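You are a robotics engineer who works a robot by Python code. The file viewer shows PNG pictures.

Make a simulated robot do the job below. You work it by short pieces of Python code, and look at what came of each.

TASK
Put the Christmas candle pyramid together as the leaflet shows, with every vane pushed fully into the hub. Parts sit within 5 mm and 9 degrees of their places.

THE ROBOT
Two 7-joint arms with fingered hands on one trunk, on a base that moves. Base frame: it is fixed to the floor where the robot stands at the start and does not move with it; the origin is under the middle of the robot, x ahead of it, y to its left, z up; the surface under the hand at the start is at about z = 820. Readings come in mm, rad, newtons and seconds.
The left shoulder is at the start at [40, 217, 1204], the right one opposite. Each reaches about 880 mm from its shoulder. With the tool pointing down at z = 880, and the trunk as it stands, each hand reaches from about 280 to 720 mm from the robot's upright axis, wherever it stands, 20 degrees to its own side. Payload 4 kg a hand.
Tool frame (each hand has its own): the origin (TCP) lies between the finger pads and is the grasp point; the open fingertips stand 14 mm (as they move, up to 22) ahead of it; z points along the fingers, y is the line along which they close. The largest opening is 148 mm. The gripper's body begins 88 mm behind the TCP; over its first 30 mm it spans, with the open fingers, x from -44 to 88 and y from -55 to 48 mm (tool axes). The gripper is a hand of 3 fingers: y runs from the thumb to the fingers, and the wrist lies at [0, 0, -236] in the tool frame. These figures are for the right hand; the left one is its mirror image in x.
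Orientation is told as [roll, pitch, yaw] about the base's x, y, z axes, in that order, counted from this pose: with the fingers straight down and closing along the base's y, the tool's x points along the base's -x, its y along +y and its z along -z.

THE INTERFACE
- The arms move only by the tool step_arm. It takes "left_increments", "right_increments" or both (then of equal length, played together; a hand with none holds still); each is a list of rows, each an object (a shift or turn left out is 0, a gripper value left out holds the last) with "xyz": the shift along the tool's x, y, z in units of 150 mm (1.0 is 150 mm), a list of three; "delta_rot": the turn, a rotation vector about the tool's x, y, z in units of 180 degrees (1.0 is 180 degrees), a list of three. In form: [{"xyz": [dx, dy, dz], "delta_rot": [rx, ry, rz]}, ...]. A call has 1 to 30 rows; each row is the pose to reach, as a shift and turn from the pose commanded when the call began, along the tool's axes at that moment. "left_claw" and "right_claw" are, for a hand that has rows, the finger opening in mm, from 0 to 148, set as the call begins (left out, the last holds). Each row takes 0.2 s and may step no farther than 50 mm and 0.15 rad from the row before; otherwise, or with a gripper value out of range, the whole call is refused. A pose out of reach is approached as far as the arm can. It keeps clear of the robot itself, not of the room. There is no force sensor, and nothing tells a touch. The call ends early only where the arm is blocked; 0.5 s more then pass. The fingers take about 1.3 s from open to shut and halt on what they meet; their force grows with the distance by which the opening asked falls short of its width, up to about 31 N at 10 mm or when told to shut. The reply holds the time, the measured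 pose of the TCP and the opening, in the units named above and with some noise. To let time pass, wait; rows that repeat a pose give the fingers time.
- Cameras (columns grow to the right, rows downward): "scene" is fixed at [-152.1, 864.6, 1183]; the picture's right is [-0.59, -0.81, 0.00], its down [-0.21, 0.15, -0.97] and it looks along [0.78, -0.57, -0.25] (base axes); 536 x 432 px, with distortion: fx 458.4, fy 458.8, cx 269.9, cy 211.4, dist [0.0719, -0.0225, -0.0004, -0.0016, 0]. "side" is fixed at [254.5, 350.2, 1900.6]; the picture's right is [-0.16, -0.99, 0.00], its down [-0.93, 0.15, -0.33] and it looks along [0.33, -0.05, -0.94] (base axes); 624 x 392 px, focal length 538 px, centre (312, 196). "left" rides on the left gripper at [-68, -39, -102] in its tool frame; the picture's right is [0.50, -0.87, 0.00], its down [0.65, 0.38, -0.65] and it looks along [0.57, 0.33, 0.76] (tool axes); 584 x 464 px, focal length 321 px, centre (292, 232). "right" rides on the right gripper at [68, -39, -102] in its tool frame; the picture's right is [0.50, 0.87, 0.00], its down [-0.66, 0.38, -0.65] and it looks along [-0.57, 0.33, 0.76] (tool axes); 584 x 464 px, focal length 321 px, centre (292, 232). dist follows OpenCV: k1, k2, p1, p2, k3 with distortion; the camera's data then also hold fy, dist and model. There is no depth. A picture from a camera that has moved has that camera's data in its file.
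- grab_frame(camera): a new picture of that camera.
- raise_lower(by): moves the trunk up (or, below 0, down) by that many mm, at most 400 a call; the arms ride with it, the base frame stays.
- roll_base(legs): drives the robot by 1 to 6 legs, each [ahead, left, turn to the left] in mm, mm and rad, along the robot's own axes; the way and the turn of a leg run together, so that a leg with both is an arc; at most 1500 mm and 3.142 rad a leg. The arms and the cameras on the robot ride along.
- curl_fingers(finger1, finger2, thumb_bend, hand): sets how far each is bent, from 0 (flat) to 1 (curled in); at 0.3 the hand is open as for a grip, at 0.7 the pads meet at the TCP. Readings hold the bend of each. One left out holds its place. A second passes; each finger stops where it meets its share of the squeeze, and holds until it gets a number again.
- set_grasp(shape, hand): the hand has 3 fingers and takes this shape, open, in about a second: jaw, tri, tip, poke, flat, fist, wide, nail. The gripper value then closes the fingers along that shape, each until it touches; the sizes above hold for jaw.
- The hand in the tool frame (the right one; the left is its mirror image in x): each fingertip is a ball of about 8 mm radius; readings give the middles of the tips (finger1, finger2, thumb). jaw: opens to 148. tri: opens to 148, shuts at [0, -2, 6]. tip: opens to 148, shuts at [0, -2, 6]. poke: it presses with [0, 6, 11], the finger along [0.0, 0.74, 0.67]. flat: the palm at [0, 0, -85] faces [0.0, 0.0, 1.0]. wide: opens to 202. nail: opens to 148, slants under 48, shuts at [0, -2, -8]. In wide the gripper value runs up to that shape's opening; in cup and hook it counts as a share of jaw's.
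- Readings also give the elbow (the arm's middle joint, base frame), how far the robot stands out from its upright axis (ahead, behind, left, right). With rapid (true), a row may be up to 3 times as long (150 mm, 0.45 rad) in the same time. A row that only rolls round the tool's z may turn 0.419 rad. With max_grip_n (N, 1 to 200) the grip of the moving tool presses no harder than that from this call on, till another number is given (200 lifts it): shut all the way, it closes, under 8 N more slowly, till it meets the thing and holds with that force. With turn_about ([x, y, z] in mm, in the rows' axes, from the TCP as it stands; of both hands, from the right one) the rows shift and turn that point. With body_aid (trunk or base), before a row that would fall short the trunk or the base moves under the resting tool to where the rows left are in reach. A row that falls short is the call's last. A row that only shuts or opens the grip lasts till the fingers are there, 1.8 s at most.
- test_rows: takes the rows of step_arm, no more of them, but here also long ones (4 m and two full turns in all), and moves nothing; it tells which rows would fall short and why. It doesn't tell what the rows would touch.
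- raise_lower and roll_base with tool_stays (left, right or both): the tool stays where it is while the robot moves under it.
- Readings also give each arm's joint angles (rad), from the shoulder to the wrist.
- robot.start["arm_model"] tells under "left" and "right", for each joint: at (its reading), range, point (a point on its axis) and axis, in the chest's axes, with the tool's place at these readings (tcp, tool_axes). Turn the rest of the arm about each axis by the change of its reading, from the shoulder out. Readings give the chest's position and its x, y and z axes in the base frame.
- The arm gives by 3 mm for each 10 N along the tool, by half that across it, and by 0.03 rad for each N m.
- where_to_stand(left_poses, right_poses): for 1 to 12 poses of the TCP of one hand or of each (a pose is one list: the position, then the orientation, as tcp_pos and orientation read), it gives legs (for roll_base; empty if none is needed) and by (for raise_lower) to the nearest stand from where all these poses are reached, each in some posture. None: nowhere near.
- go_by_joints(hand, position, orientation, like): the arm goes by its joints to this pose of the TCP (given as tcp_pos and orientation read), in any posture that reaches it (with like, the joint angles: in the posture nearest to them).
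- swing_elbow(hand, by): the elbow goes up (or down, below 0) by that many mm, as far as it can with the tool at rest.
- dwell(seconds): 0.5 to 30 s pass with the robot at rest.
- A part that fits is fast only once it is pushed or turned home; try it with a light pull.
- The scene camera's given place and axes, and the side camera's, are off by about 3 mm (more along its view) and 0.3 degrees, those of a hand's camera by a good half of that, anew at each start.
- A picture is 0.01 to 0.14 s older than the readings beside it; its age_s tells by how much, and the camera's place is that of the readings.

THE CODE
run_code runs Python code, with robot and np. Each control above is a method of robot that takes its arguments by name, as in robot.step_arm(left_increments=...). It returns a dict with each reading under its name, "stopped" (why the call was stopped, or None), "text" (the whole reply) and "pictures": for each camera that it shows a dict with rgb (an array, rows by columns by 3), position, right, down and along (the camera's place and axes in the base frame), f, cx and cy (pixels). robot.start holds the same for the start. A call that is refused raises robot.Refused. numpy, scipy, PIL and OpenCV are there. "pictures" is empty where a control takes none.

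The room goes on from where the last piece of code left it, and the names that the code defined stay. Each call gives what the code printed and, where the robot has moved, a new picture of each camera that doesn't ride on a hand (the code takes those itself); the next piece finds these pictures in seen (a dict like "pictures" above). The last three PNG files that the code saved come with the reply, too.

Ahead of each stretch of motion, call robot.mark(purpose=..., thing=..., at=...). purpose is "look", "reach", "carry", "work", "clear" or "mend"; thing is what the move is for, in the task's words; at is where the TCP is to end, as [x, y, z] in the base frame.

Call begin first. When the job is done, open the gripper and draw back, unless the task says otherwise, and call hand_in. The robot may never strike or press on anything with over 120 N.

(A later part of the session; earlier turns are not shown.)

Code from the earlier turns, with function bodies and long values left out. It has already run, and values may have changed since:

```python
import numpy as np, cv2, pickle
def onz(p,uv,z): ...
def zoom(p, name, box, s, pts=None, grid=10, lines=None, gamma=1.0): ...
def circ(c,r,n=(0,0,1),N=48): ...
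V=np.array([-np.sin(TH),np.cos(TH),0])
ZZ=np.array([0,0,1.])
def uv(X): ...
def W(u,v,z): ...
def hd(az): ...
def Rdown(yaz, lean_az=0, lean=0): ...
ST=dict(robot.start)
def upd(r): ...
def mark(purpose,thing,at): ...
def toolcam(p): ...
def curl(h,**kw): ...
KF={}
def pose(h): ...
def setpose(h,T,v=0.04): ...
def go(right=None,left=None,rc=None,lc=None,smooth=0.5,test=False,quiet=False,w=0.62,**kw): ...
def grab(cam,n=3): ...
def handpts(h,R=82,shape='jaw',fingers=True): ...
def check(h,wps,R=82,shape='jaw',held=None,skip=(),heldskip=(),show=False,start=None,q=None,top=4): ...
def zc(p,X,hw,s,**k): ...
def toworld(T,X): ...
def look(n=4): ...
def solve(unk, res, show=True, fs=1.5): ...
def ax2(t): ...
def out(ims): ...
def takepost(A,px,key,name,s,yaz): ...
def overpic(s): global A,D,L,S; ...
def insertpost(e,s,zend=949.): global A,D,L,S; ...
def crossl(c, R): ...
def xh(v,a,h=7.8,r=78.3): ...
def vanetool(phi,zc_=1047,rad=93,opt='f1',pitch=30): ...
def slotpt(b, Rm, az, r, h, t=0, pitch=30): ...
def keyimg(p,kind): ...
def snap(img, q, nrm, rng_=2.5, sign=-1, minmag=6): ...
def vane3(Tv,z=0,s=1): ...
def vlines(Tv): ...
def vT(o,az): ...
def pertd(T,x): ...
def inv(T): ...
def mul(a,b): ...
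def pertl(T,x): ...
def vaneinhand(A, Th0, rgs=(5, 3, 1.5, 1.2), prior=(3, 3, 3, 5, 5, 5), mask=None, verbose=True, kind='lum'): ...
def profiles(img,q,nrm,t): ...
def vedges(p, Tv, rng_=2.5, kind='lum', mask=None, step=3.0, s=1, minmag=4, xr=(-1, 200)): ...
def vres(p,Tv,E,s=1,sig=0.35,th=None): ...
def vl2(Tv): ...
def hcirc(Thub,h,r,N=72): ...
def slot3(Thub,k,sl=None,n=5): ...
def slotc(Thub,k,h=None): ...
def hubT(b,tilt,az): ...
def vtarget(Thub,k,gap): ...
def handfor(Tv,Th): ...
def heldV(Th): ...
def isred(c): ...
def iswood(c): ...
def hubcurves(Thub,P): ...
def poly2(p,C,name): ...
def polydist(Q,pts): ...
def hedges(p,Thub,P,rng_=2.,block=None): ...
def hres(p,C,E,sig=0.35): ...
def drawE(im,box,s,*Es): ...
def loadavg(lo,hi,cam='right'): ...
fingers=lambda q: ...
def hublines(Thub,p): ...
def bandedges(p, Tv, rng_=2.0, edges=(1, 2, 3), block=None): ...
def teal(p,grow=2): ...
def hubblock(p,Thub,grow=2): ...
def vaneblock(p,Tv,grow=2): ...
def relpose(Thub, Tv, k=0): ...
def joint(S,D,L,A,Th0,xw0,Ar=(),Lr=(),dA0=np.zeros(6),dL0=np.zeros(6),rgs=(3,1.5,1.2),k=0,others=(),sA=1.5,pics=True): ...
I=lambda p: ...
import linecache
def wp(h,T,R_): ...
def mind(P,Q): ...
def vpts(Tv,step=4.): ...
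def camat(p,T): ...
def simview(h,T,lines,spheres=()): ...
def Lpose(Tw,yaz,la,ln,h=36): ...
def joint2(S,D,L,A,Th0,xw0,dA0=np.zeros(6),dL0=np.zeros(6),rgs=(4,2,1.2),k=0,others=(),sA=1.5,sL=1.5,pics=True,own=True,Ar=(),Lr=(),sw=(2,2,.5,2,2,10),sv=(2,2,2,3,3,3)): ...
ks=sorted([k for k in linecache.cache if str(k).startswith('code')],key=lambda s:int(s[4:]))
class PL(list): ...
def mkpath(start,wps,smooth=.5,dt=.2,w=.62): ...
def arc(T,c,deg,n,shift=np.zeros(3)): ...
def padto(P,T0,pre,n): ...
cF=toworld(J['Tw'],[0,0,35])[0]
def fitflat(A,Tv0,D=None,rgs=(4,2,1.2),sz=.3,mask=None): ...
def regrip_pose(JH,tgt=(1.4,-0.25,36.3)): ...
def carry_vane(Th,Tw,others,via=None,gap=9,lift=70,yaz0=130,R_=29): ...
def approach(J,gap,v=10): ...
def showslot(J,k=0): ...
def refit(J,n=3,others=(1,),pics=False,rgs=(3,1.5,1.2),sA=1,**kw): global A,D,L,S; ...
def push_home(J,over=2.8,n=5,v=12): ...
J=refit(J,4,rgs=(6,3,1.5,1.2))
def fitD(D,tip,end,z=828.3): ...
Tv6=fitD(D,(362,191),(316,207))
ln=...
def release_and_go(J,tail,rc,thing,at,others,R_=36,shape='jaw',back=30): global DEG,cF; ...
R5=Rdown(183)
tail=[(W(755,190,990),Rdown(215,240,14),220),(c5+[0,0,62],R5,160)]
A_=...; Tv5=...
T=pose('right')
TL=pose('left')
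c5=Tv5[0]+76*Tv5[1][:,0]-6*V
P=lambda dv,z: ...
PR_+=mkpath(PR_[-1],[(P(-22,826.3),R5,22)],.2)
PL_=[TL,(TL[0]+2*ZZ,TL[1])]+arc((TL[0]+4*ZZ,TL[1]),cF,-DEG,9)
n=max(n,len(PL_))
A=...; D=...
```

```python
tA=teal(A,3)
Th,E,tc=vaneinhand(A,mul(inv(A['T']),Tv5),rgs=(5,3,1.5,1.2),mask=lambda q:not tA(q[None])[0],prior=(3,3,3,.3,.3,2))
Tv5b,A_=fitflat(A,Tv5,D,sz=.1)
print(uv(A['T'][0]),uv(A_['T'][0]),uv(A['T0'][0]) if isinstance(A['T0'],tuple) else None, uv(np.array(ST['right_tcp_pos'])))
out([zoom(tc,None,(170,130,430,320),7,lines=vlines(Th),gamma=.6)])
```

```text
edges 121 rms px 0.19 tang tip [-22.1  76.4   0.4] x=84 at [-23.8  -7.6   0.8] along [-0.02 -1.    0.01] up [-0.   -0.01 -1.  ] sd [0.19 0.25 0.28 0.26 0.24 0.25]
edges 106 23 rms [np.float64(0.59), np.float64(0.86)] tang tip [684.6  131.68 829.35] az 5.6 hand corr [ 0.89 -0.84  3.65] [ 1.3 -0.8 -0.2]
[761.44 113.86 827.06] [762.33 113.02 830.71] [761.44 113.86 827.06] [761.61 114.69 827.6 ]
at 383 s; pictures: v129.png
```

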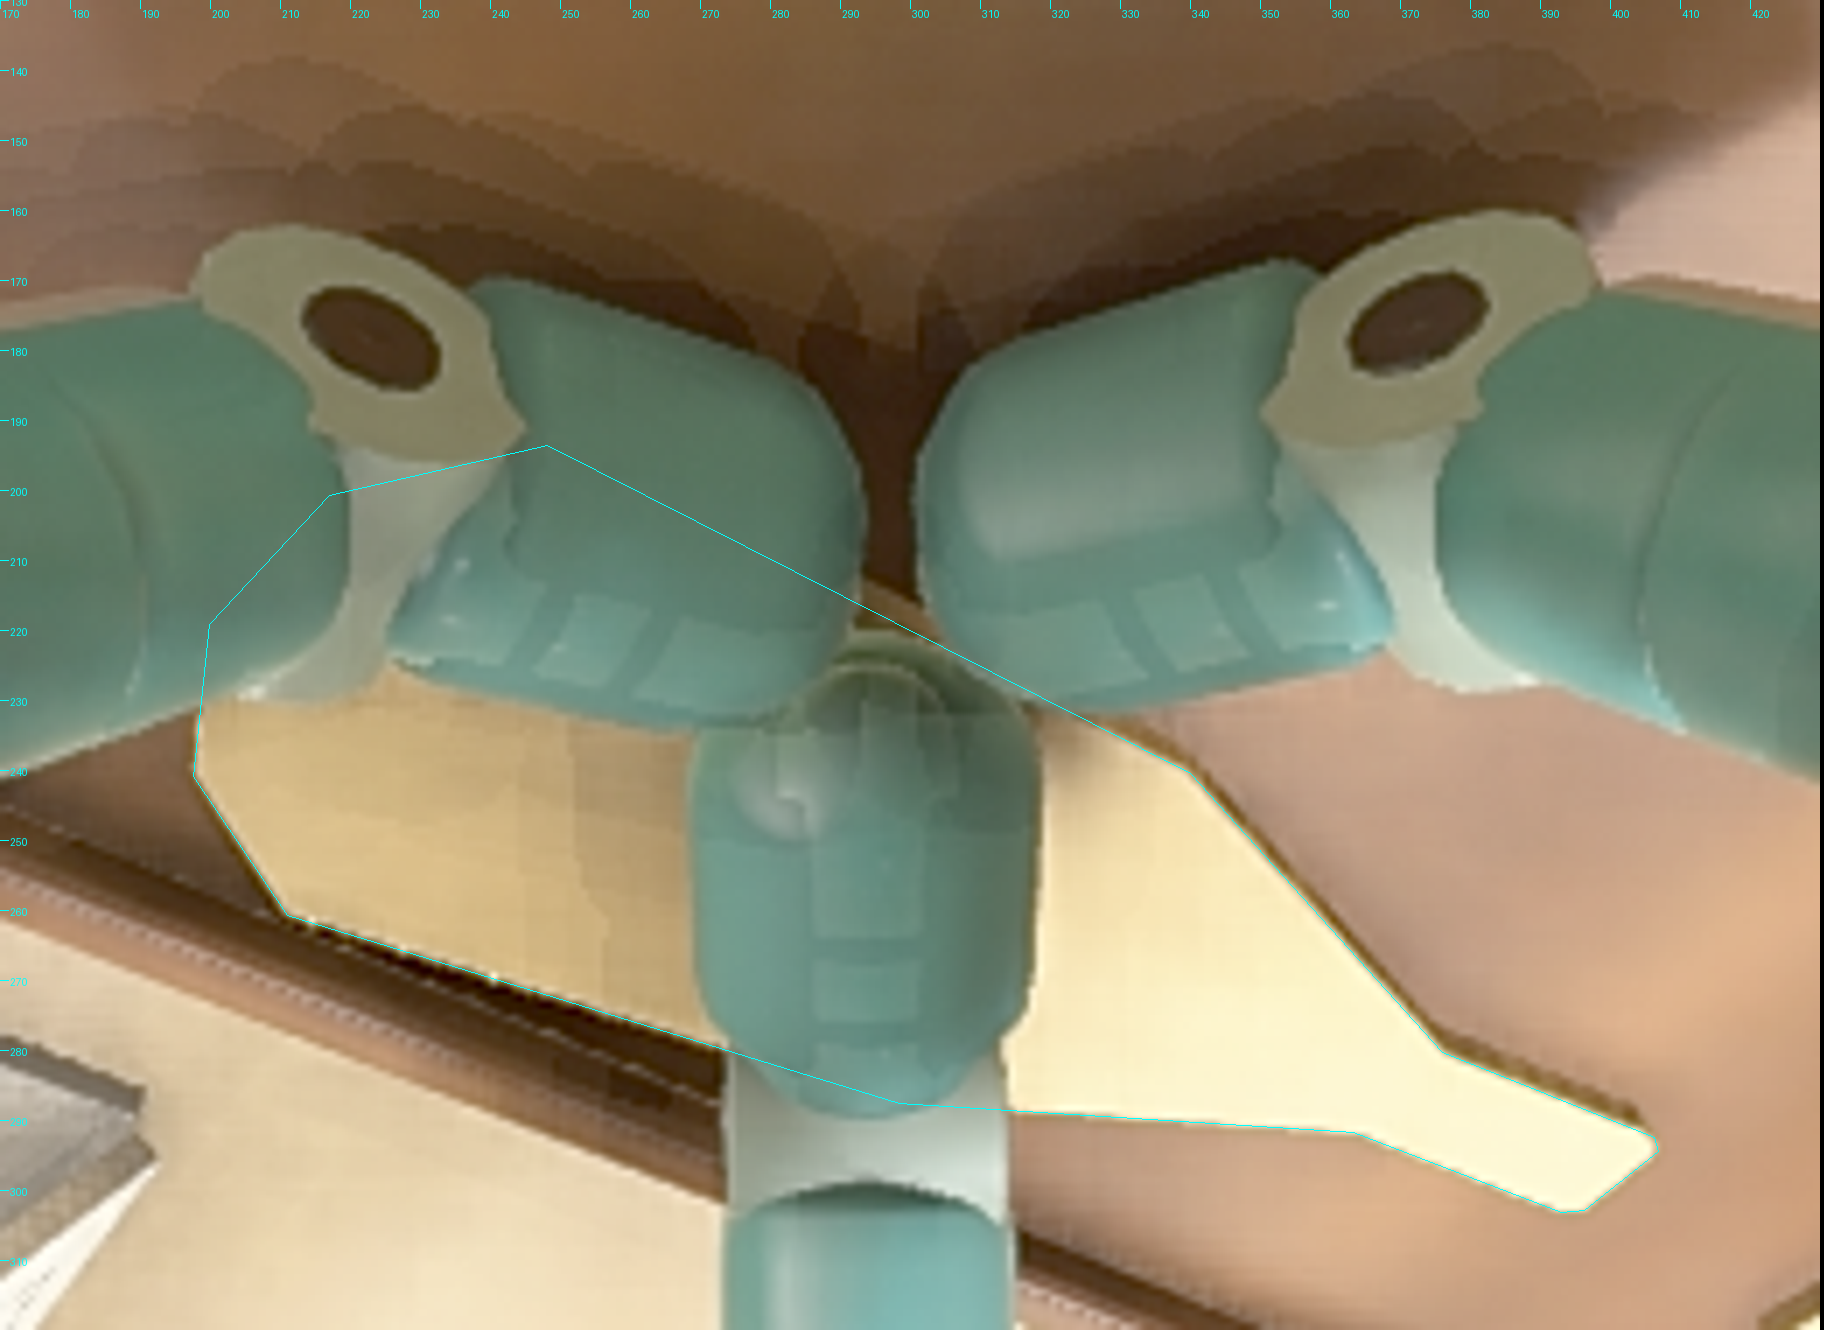

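```python
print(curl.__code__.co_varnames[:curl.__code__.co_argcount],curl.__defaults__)
T=pose('right'); Tv5=mul(T,Th); dz=828.2-(Tv5[0]+70*Tv5[1][:,0])[2]; T=(T[0]+dz*ZZ,T[1]); setpose('right',T,0.05); Tv5=mul(T,Th)
d=uv(Tv5[1][:,0]); Tv5=vT(np.r_[Tv5[0][:2],828.2],np.degrees(np.arctan2(d[1],d[0]))); print(uv(Tv5[0]),uv(Tv5[1][:,0]),dz)
c5=Tv5[0]+76*Tv5[1][:,0]-3*V; P=lambda dv,z:np.r_[(c5+dv*V)[:2],z]
mark('mend','slide third vane clear of the rim',P(-22,841))
go(right=[(T[0]+8*ZZ+3*V,T[1],40),(P(0,849),R5,50)],smooth=.3)
upd(robot.curl_fingers(finger1=.67,finger2=.67,thumb_bend=.67,hand='right')); print(ST['right_fingertips'],ST['right_shape'],ST['right_width'])
A=grab('right',4); tA=teal(A,3)
Th,E,tc=vaneinhand(A,mul(inv(A['T']),Tv5),rgs=(5,3,1.5,1.2),mask=lambda q:not tA(q[None])[0],prior=(3,3,3,.3,.3,2))
out([zoom(tc,None,(170,100,430,300),5,lines=vlines(Th),gamma=.6)])
```

```text
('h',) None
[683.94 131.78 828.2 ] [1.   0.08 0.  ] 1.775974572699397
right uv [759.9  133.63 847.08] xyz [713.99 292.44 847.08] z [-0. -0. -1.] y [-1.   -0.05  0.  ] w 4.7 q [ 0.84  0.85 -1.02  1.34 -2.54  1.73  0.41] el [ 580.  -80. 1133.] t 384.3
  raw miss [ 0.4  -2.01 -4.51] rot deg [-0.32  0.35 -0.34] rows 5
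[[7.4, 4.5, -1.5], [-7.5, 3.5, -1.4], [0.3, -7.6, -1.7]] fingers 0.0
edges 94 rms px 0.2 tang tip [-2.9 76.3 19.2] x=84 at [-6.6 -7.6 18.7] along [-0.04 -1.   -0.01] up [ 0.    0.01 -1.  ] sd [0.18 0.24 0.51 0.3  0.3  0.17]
at 386 s; pictures: scene, side, v130.png
```

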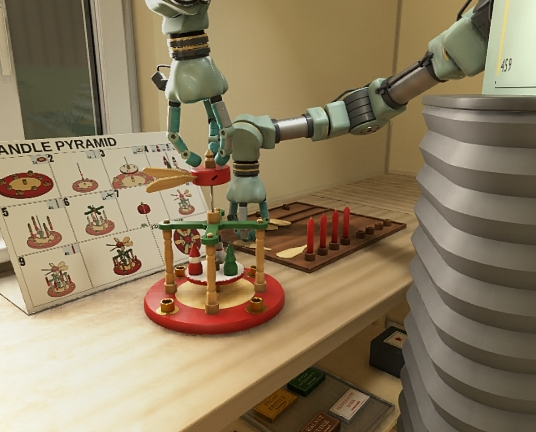

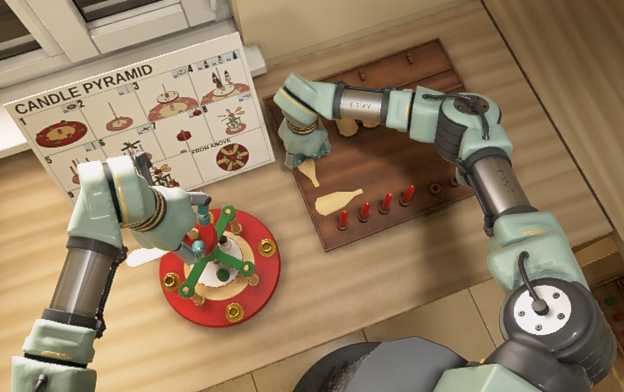

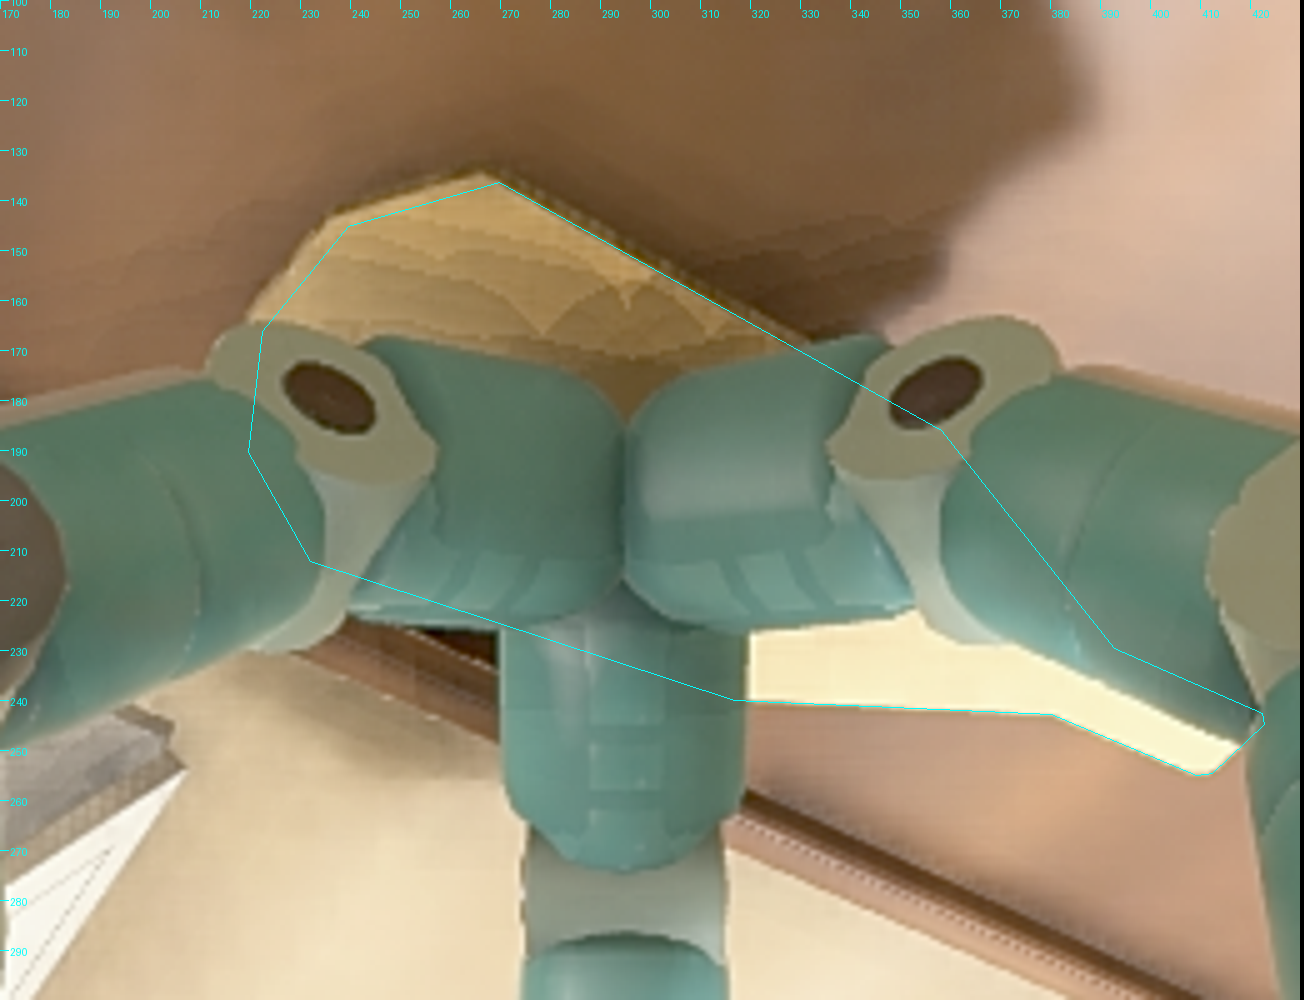

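```python
upd(robot.curl_fingers(finger1=.655,finger2=.655,thumb_bend=.655,hand='right')); print(ST['right_fingertips'],ST['right_bend'],ST['right_width'])
A=grab('right',4); tA=teal(A,3)
Th,E,tc=vaneinhand(A,pertl(Th,[1.5,0,0,0,0,0]),rgs=(6,4,2,1.2),mask=lambda q:not tA(q[None])[0],prior=(3,3,3,.3,.3,2))
out([zoom(tc,None,(170,100,430,300),5,lines=vlines(Th),gamma=.6)])
```

```text
[[13.8, 7.7, 5.1], [-13.8, 7.9, 4.9], [0.4, -17.9, 6.2]] [0.66, 0.66, 0.65] 13.7
edges 100 rms px 0.26 tang tip [-2.5 75.8 18.7] x=84 at [-6.2 -8.1 17.8] along [-0.04 -1.   -0.01] up [ 0.01  0.01 -1.  ] sd [0.21 0.29 0.55 0.41 0.35 0.21]
at 387 s; pictures: scene, side, v131.png
```

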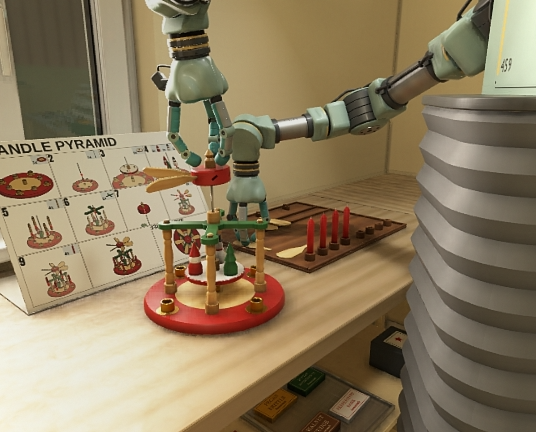

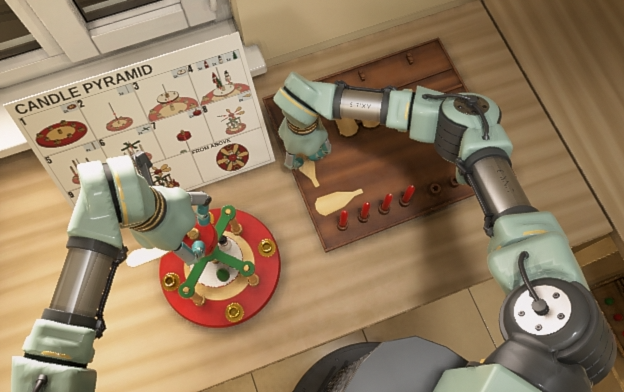

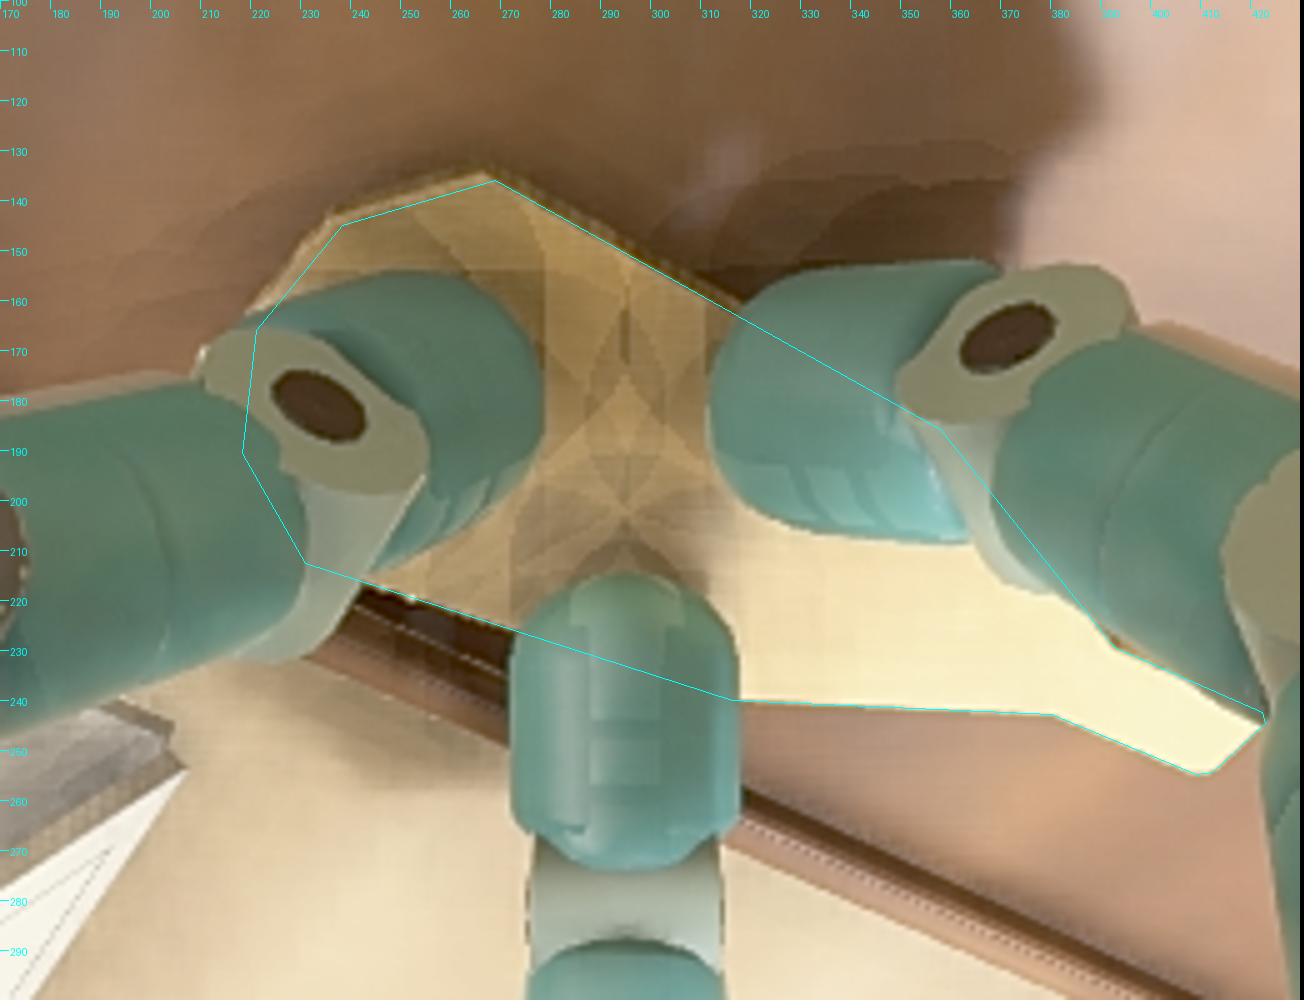

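```python
T=pose('right'); P0=T[0]+4*V-5.6*ZZ
PR_=mkpath(T,[(T[0]+4*V-1.5*ZZ,T[1],15),(P0,T[1],10)],.2); PR_+=[PR_[-1]]+mkpath(PR_[-1],[(P0-26*V,T[1],26)],.2)
go(right=PL(PR_))
A=grab('right',4); tA=teal(A,3); print(ST['right_fingertips'])
Th0=mul(inv((P0,T[1])),mul(T,Th))
out([zoom({**A,**toolcam(A)},None,(150,100,450,320),5,lines=vlines(Th0),gamma=.6)])
```

```text
right uv [759.41 112.19 841.5 ] xyz [718.08 271.39 841.5 ] z [-0.01  0.   -1.  ] y [-1.   -0.05  0.01] w 14.7 q [ 0.81  0.9  -1.    1.35 -2.51  1.7   0.4 ] el [ 577.  -98. 1135.] t 389.8
  raw miss [-0.96  2.78  3.45] rot deg [ 0.59 -0.01 -0.07] rows 12
[[15.3, 8.7, 5.2], [-15.7, 5.4, 6.0], [0.4, -17.9, 6.2]]
at 390 s; pictures: scene, side, v132.png
```

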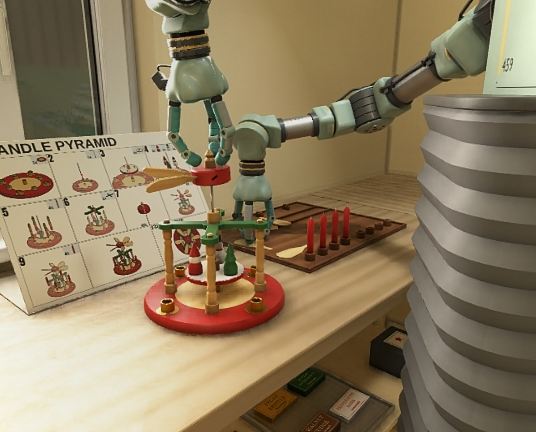

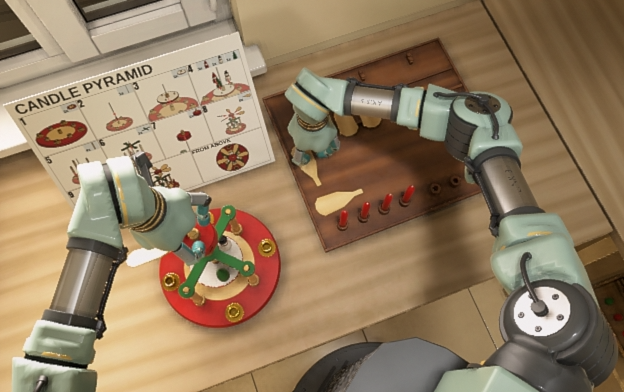

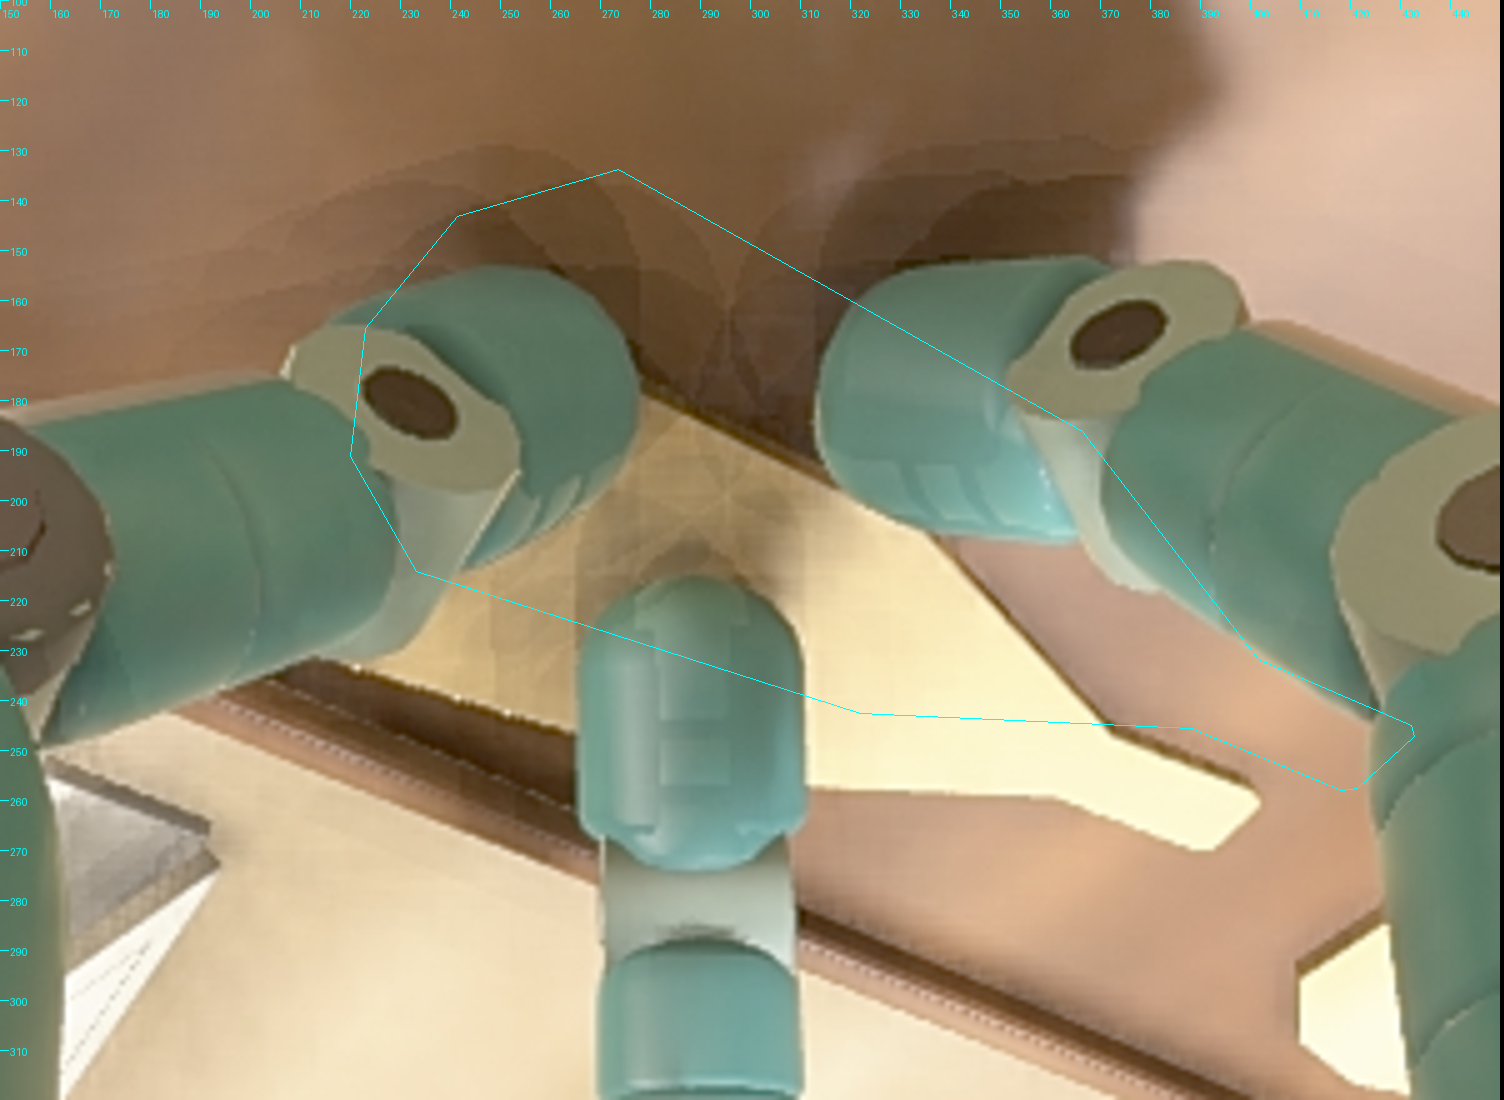

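```python
Th,E,tc=vaneinhand(A,(Th0[0]+[-16,0,2],Th0[1]),rgs=(8,5,3,1.5,1.2),mask=lambda q:not tA(q[None])[0],prior=(4,4,3,.5,.5,4))
T=pose('right'); Tv5=mul(T,Th); dz=828.2-(Tv5[0]+70*Tv5[1][:,0])[2]; print(dz)
T=(T[0]+dz*ZZ,T[1]); A_=camat(A,T); Tv5=mul(T,Th); print(uv(Tv5[0]),uv(Tv5[1][:,0]),uv(T[0]))
print('rim foot',[uv(onz(A_,q,825.5)).round(1) for q in ((205,233),(240,249.5),(268,263),(320,286),(400,322))])
print('rim top inner',[uv(onz(A_,q,830.6)).round(1) for q in ((200,238),(240,258),(268,271.5),(320,293))])
out([zoom(tc,None,(150,150,450,340),6,lines=vlines(Th),gamma=.6)])
```

```text
edges 90 rms px 0.29 tang tip [-16.9  74.8  18.7] x=84 at [-21.1  -9.   17.9] along [-0.05 -1.   -0.01] up [ 0.    0.01 -1.  ] sd [0.52 0.44 0.64 0.42 0.38 0.27]
4.708208891774802
[683.76 125.57 827.88] [1.  0.1 0. ] [759.41 112.19 846.21]
rim foot [array([781. , 162.1, 825.5]), array([760.8, 163. , 825.5]), array([743.1, 164. , 825.5]), array([707.3, 164.6, 825.5]), array([640. , 166.2, 825.5])]
rim top inner [array([782.7, 161.8, 830.6]), array([759.8, 163.8, 830.6]), array([742.3, 165. , 830.6]), array([707.5, 164.9, 830.6])]
at 390 s; pictures: v133.png
```

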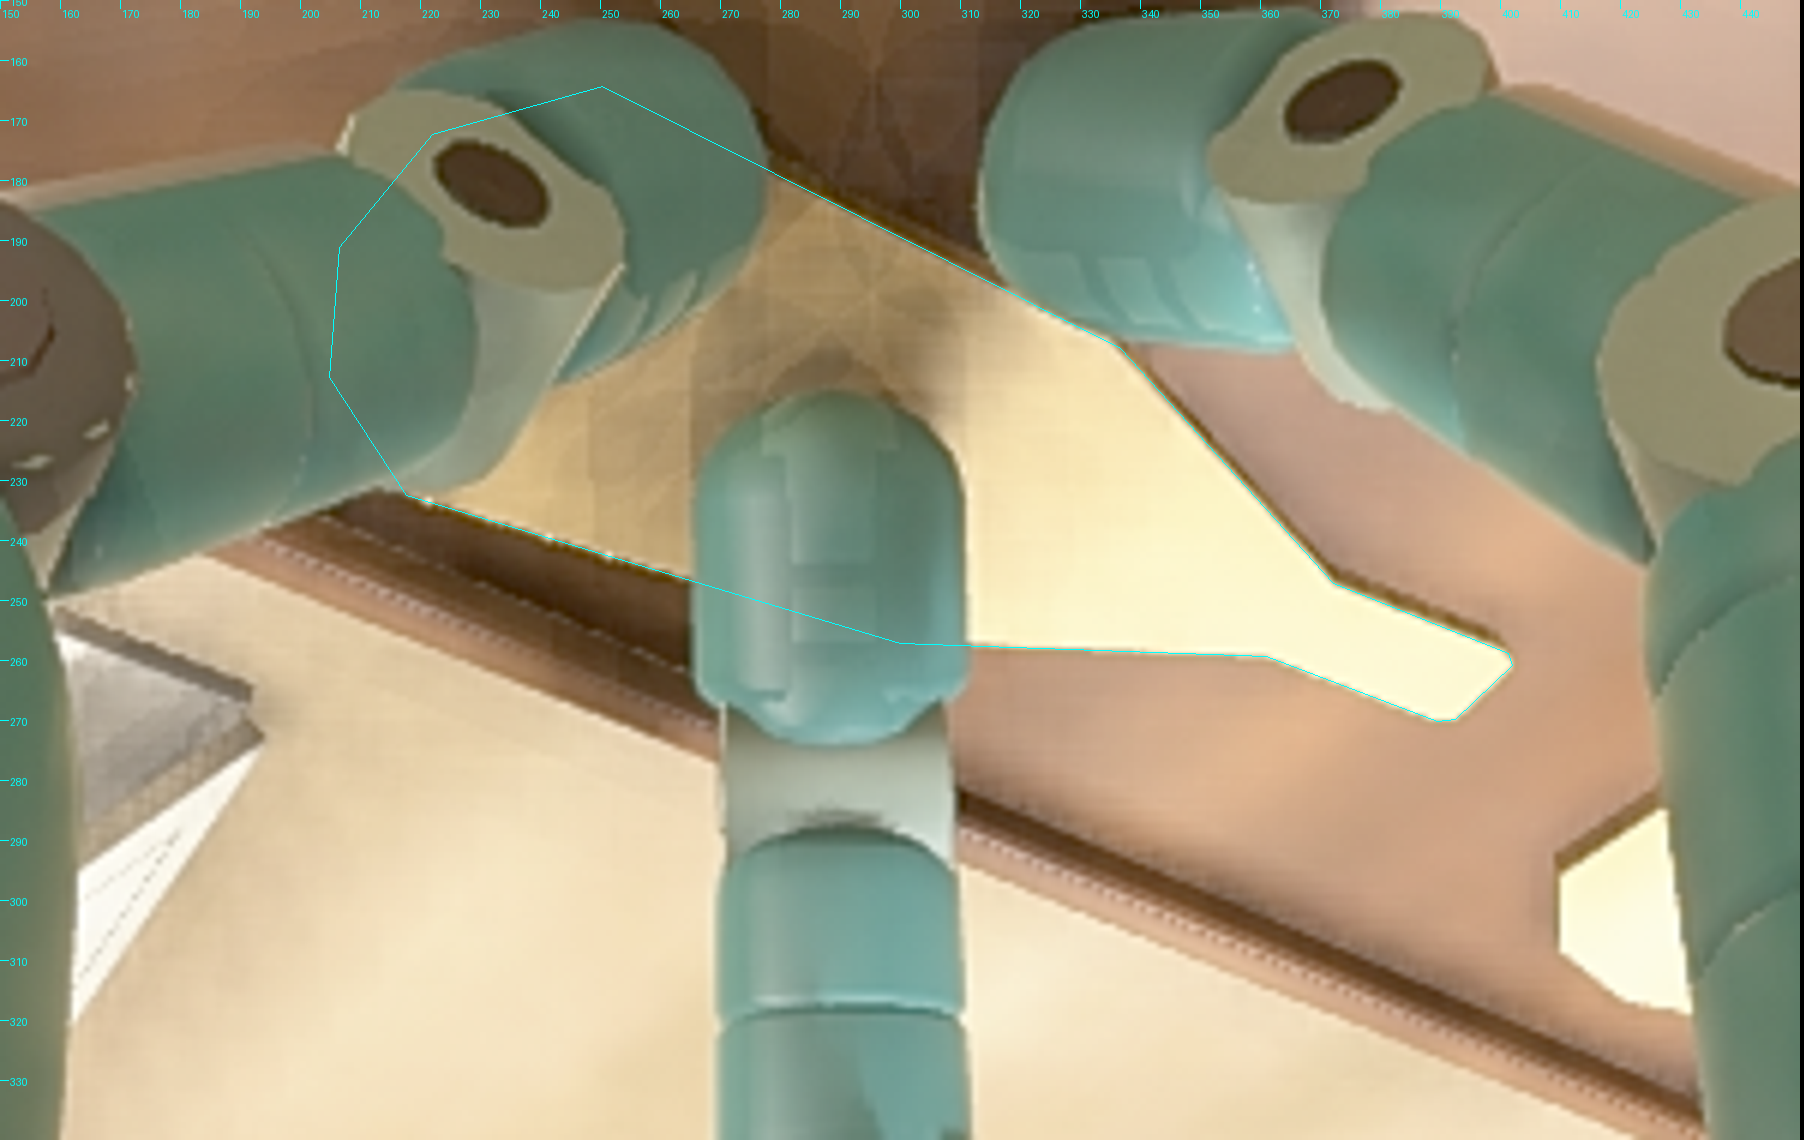

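```python
KF.pop('right',None); T=pose('right'); print(uv(T[0]))
Tv5=vT(W(683.8,126,828.2),5); R5=Rdown(185)
cc=Tv5[0]+86*Tv5[1][:,0]; Pq=np.r_[(cc-10*V)[:2],853]
go(right=[(T[0]+8*ZZ,T[1],30),(Pq,R5,40)],rc=66,smooth=.3)
S,D,L,A=look(4); print(ST['right_fingertips'],ST['right_shape'])
Tv5,A_=fitflat(A,Tv5,D,sz=.1,rgs=(6,3,1.5,1.2))
print('rim foot',[uv(onz(A_,q,825.5)).round(1) for q in ((205,233),)])
out([zoom(A_,None,(120,60,480,330),5,lines=vlines(Tv5)+[np.array([W(640,164.5,z),W(820,164.5,z)]) for z in (825.5,830.6)],gamma=.6)])
```

```text
[758.85 113.8  843.5 ]
right uv [768.97 120.81 848.27] xyz [725.58 281.85 848.27] z [-0.   -0.01 -1.  ] y [-1.   -0.09  0.01] w 76.5 q [ 0.85  0.87 -1.03  1.31 -2.51  1.71  0.34] el [ 584.  -87. 1142.] t 391.4
  raw miss [-0.5  -2.68 -4.73] rot deg [-0.38  0.26  0.34] rows 5
[[35.5, 21.8, 3.1], [-36.5, 21.1, 3.2], [-0.4, -50.7, 5.8]] nail
edges 166 22 rms [np.float64(0.21), np.float64(0.6)] tang tip [684.57 125.45 828.21] az 5.8 hand corr [ 0.15 -0.53  0.3 ] [-0.1  0.   0.1]
rim foot [array([787.9, 172.8, 825.5])]
at 392 s; pictures: scene, side, v134.png
```

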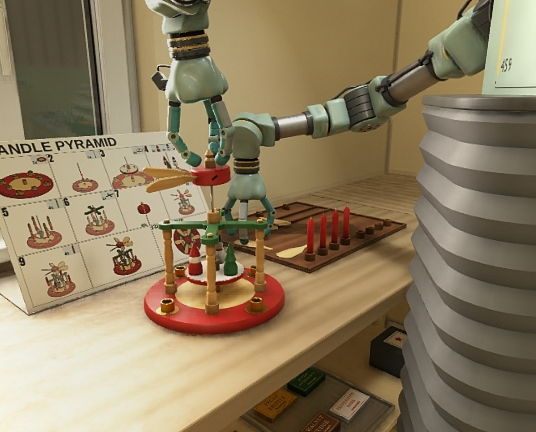

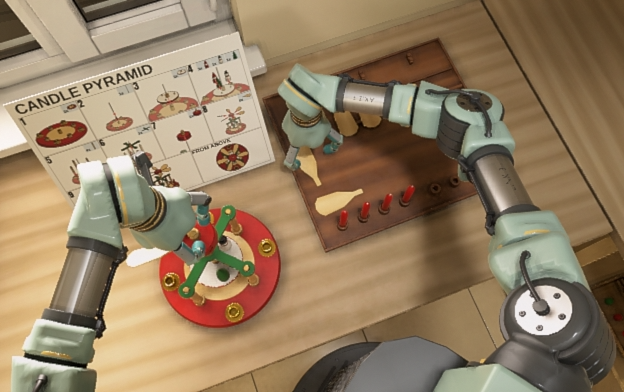

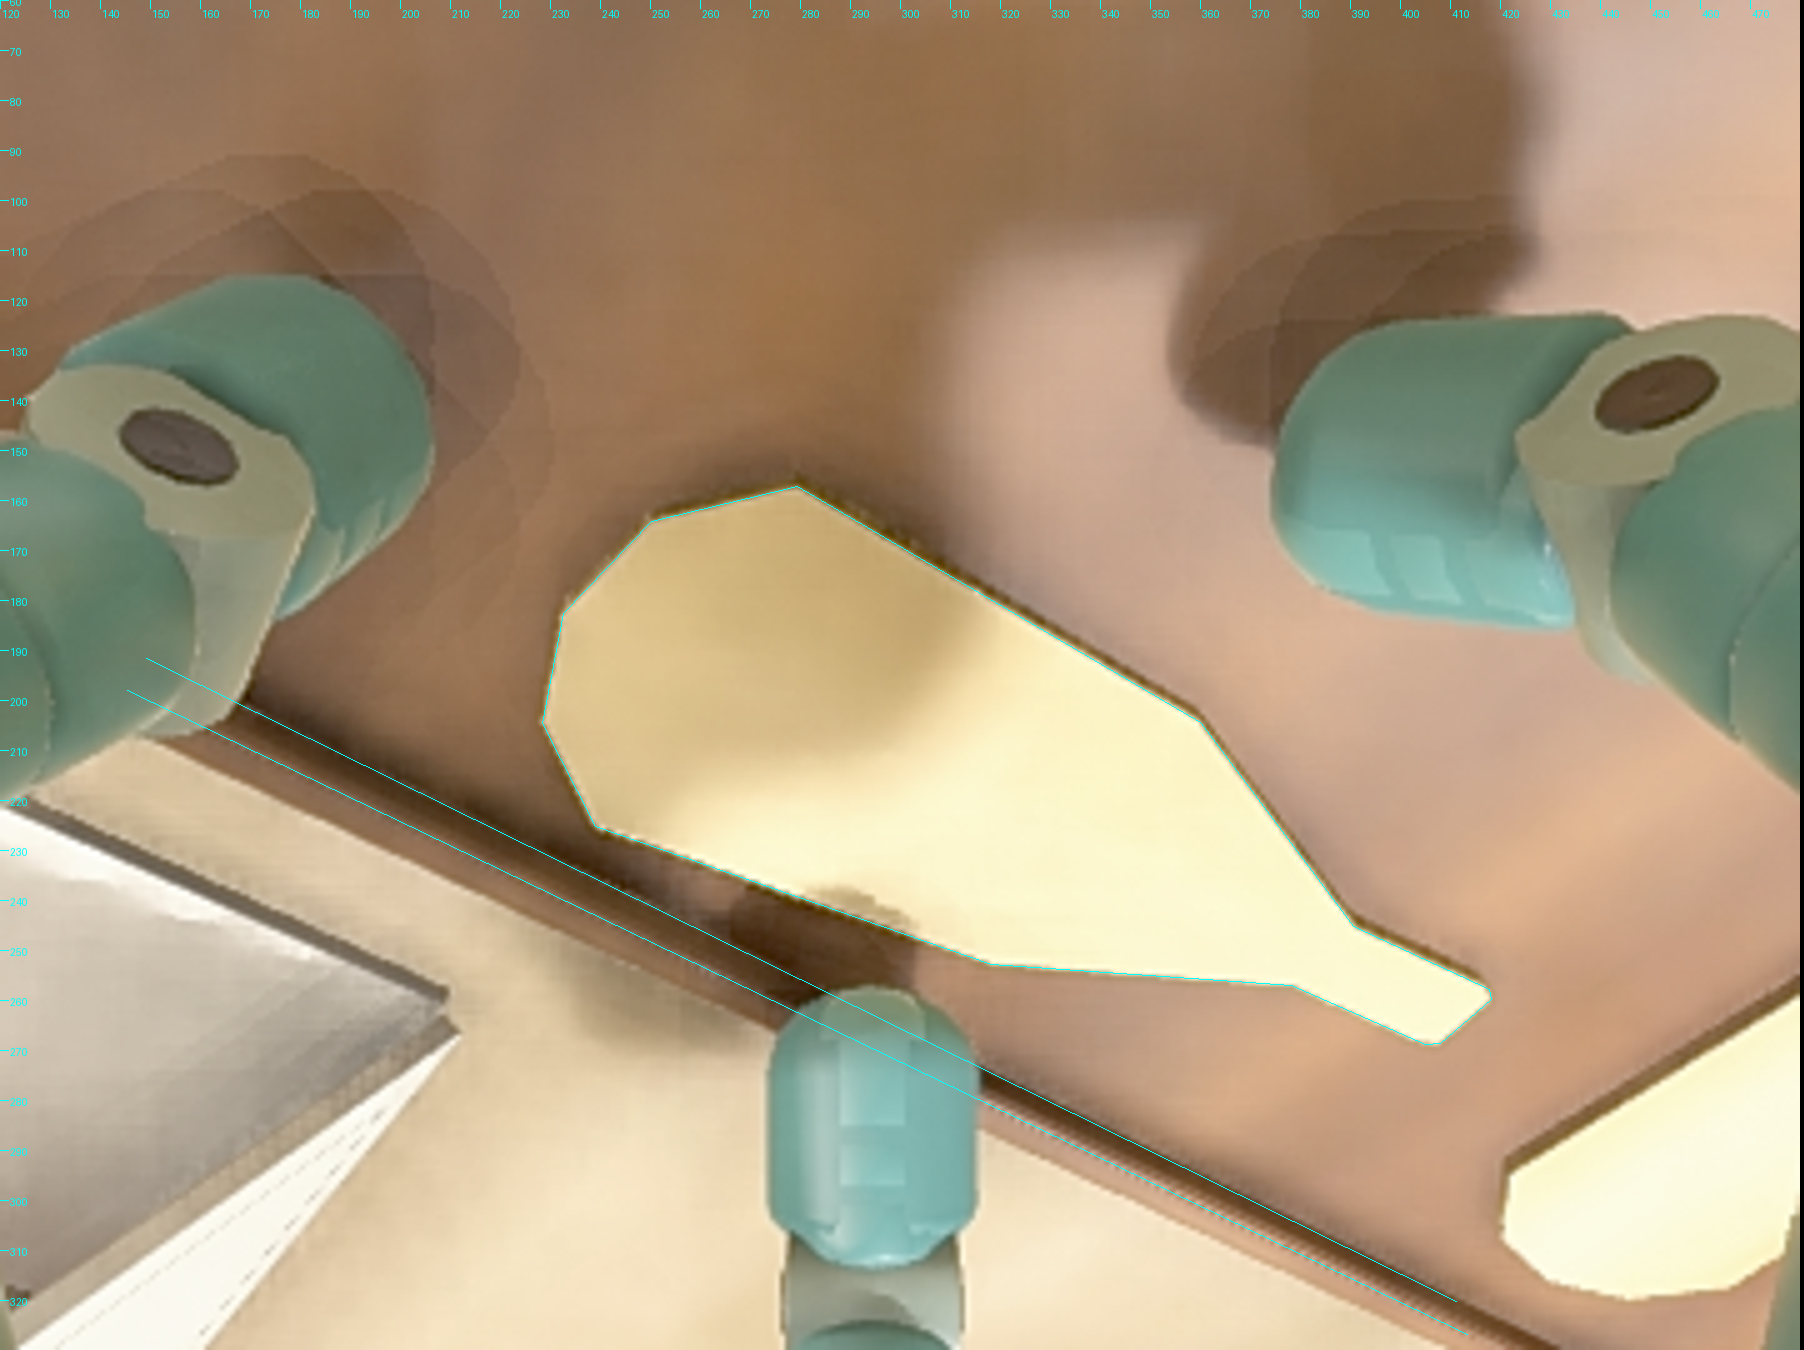

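```python
setpose('right',A_['T'],0.1); T=pose('right')
cc=Tv5[0]+86*Tv5[1][:,0]; R5=Rdown(185.8)
go(right=[(np.r_[(cc-8.5*V)[:2],843.5],R5,10)],rc=62,smooth=.3)
A=grab('right',4); print(ST['right_fingertips'],ST['right_bend'])
Tv5,A_=fitflat(A,Tv5,None,sz=.1,rgs=(3,1.5,1.2))
print([uv(x).round(1) for x in toworld(A_['T'],np.array(ST['right_fingertips']))],uv(A_['T'][0]))
out([zoom(A_,None,(120,60,480,330),4,lines=vlines(Tv5)+[np.array([W(640,164.5,z),W(820,164.5,z)]) for z in (825.5,830.6)],gamma=.6)])
```

```text
right uv [770.41 126.36 843.09] xyz [725.81 287.58 843.09] z [-0.  0. -1.] y [-0.99 -0.1   0.  ] w 62.1 q [ 0.85  0.85 -1.03  1.29 -2.51  1.7   0.33] el [ 581.  -80. 1140.] t 393.4
  raw miss [ 0.79  2.   -1.15] rot deg [ 0.03  0.1  -0.13] rows 6
[[34.2, 20.9, 1.1], [-34.2, 19.3, 0.3], [-0.9, -37.6, -0.4]] [0.54, 0.55, 0.46]
edges 177 0 rms [np.float64(0.2)] tang tip [684.56 125.68 828.22] az 5.8 hand corr [ 0.   -0.01  1.04] [-0.1 -0.   0. ]
[array([753. ,  90.2, 843. ]), array([747.8, 158.4, 843.9]), array([807.7, 131. , 844.5])] [770.41 126.35 844.13]
at 393 s; pictures: scene, side, v135.png
```

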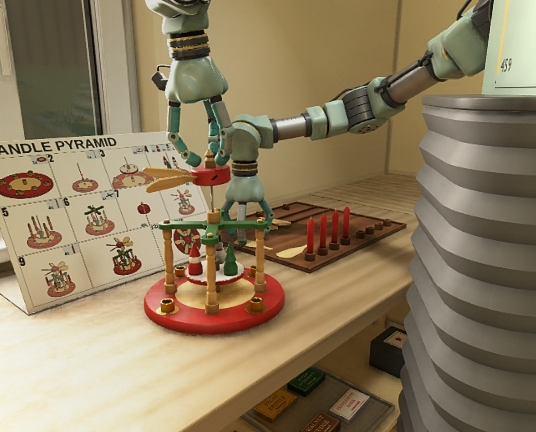

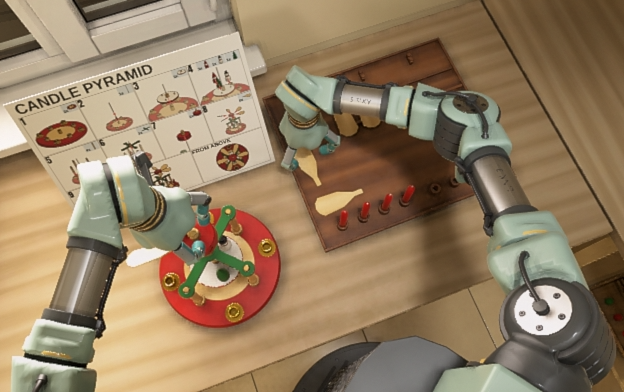

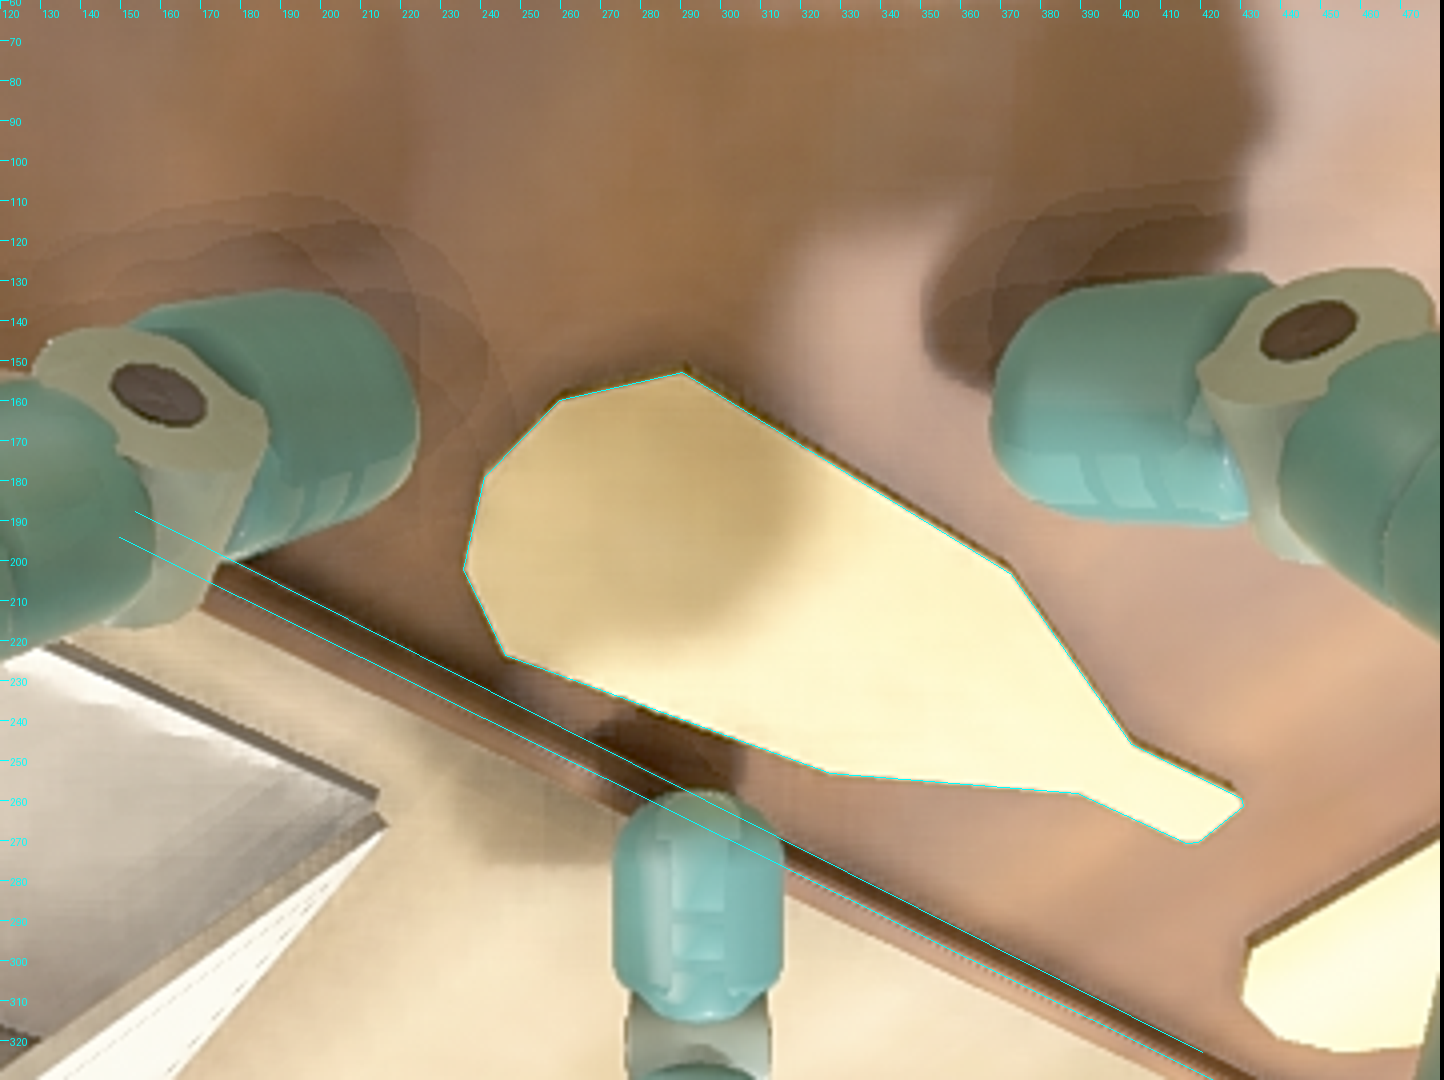

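```python
setpose('right',A_['T'],0.1); T=pose('right')
go(right=[(W(767.6,116.2,846.5),R5,25)],smooth=.2)
T=pose('right'); PR_=[T,T]+mkpath(T,[(W(767.6,116.2,841.6),R5,9)],.2); PR_+=[PR_[-1]]+mkpath(PR_[-1],[(W(767.6,99.5,841.6),R5,22)],.2)
go(right=PL(PR_),rc=86)
A=grab('right',4); print(ST['right_fingertips'],ST['right_bend'])
out([zoom(A,None,(120,60,480,330),4,lines=vlines(Tv5)+[np.array([W(640,164.5,z),W(820,164.5,z)]) for z in (825.5,830.6)],gamma=.6)])
```

```text
right uv [767.45 116.17 845.69] xyz [725.08 276.99 845.69] z [-0.  0. -1.] y [-1.  -0.1  0. ] w 62.1 q [ 0.81  0.87 -0.98  1.32 -2.54  1.71  0.32] el [ 577.  -91. 1135.] t 394.5
  raw miss [-0.43 -0.08 -2.25] rot deg [ 0.02  0.12 -0.14] rows 4
right uv [767.18  99.6  841.48] xyz [728.35 260.75 841.48] z [ 0.  0. -1.] y [-0.99 -0.1  -0.  ] w 86.6 q [ 0.78  0.91 -0.96  1.34 -2.52  1.68  0.32] el [ 576. -104. 1140.] t 397.9
  raw miss [-1.01  0.25 -0.29] rot deg [ 0.18 -0.44 -0.09] rows 12
[[43.8, 24.6, 6.7], [-44.5, 26.3, 6.3], [-0.1, -51.0, 6.5]] [0.47, 0.46, 0.47]
at 398 s; pictures: scene, side, v136.png
```

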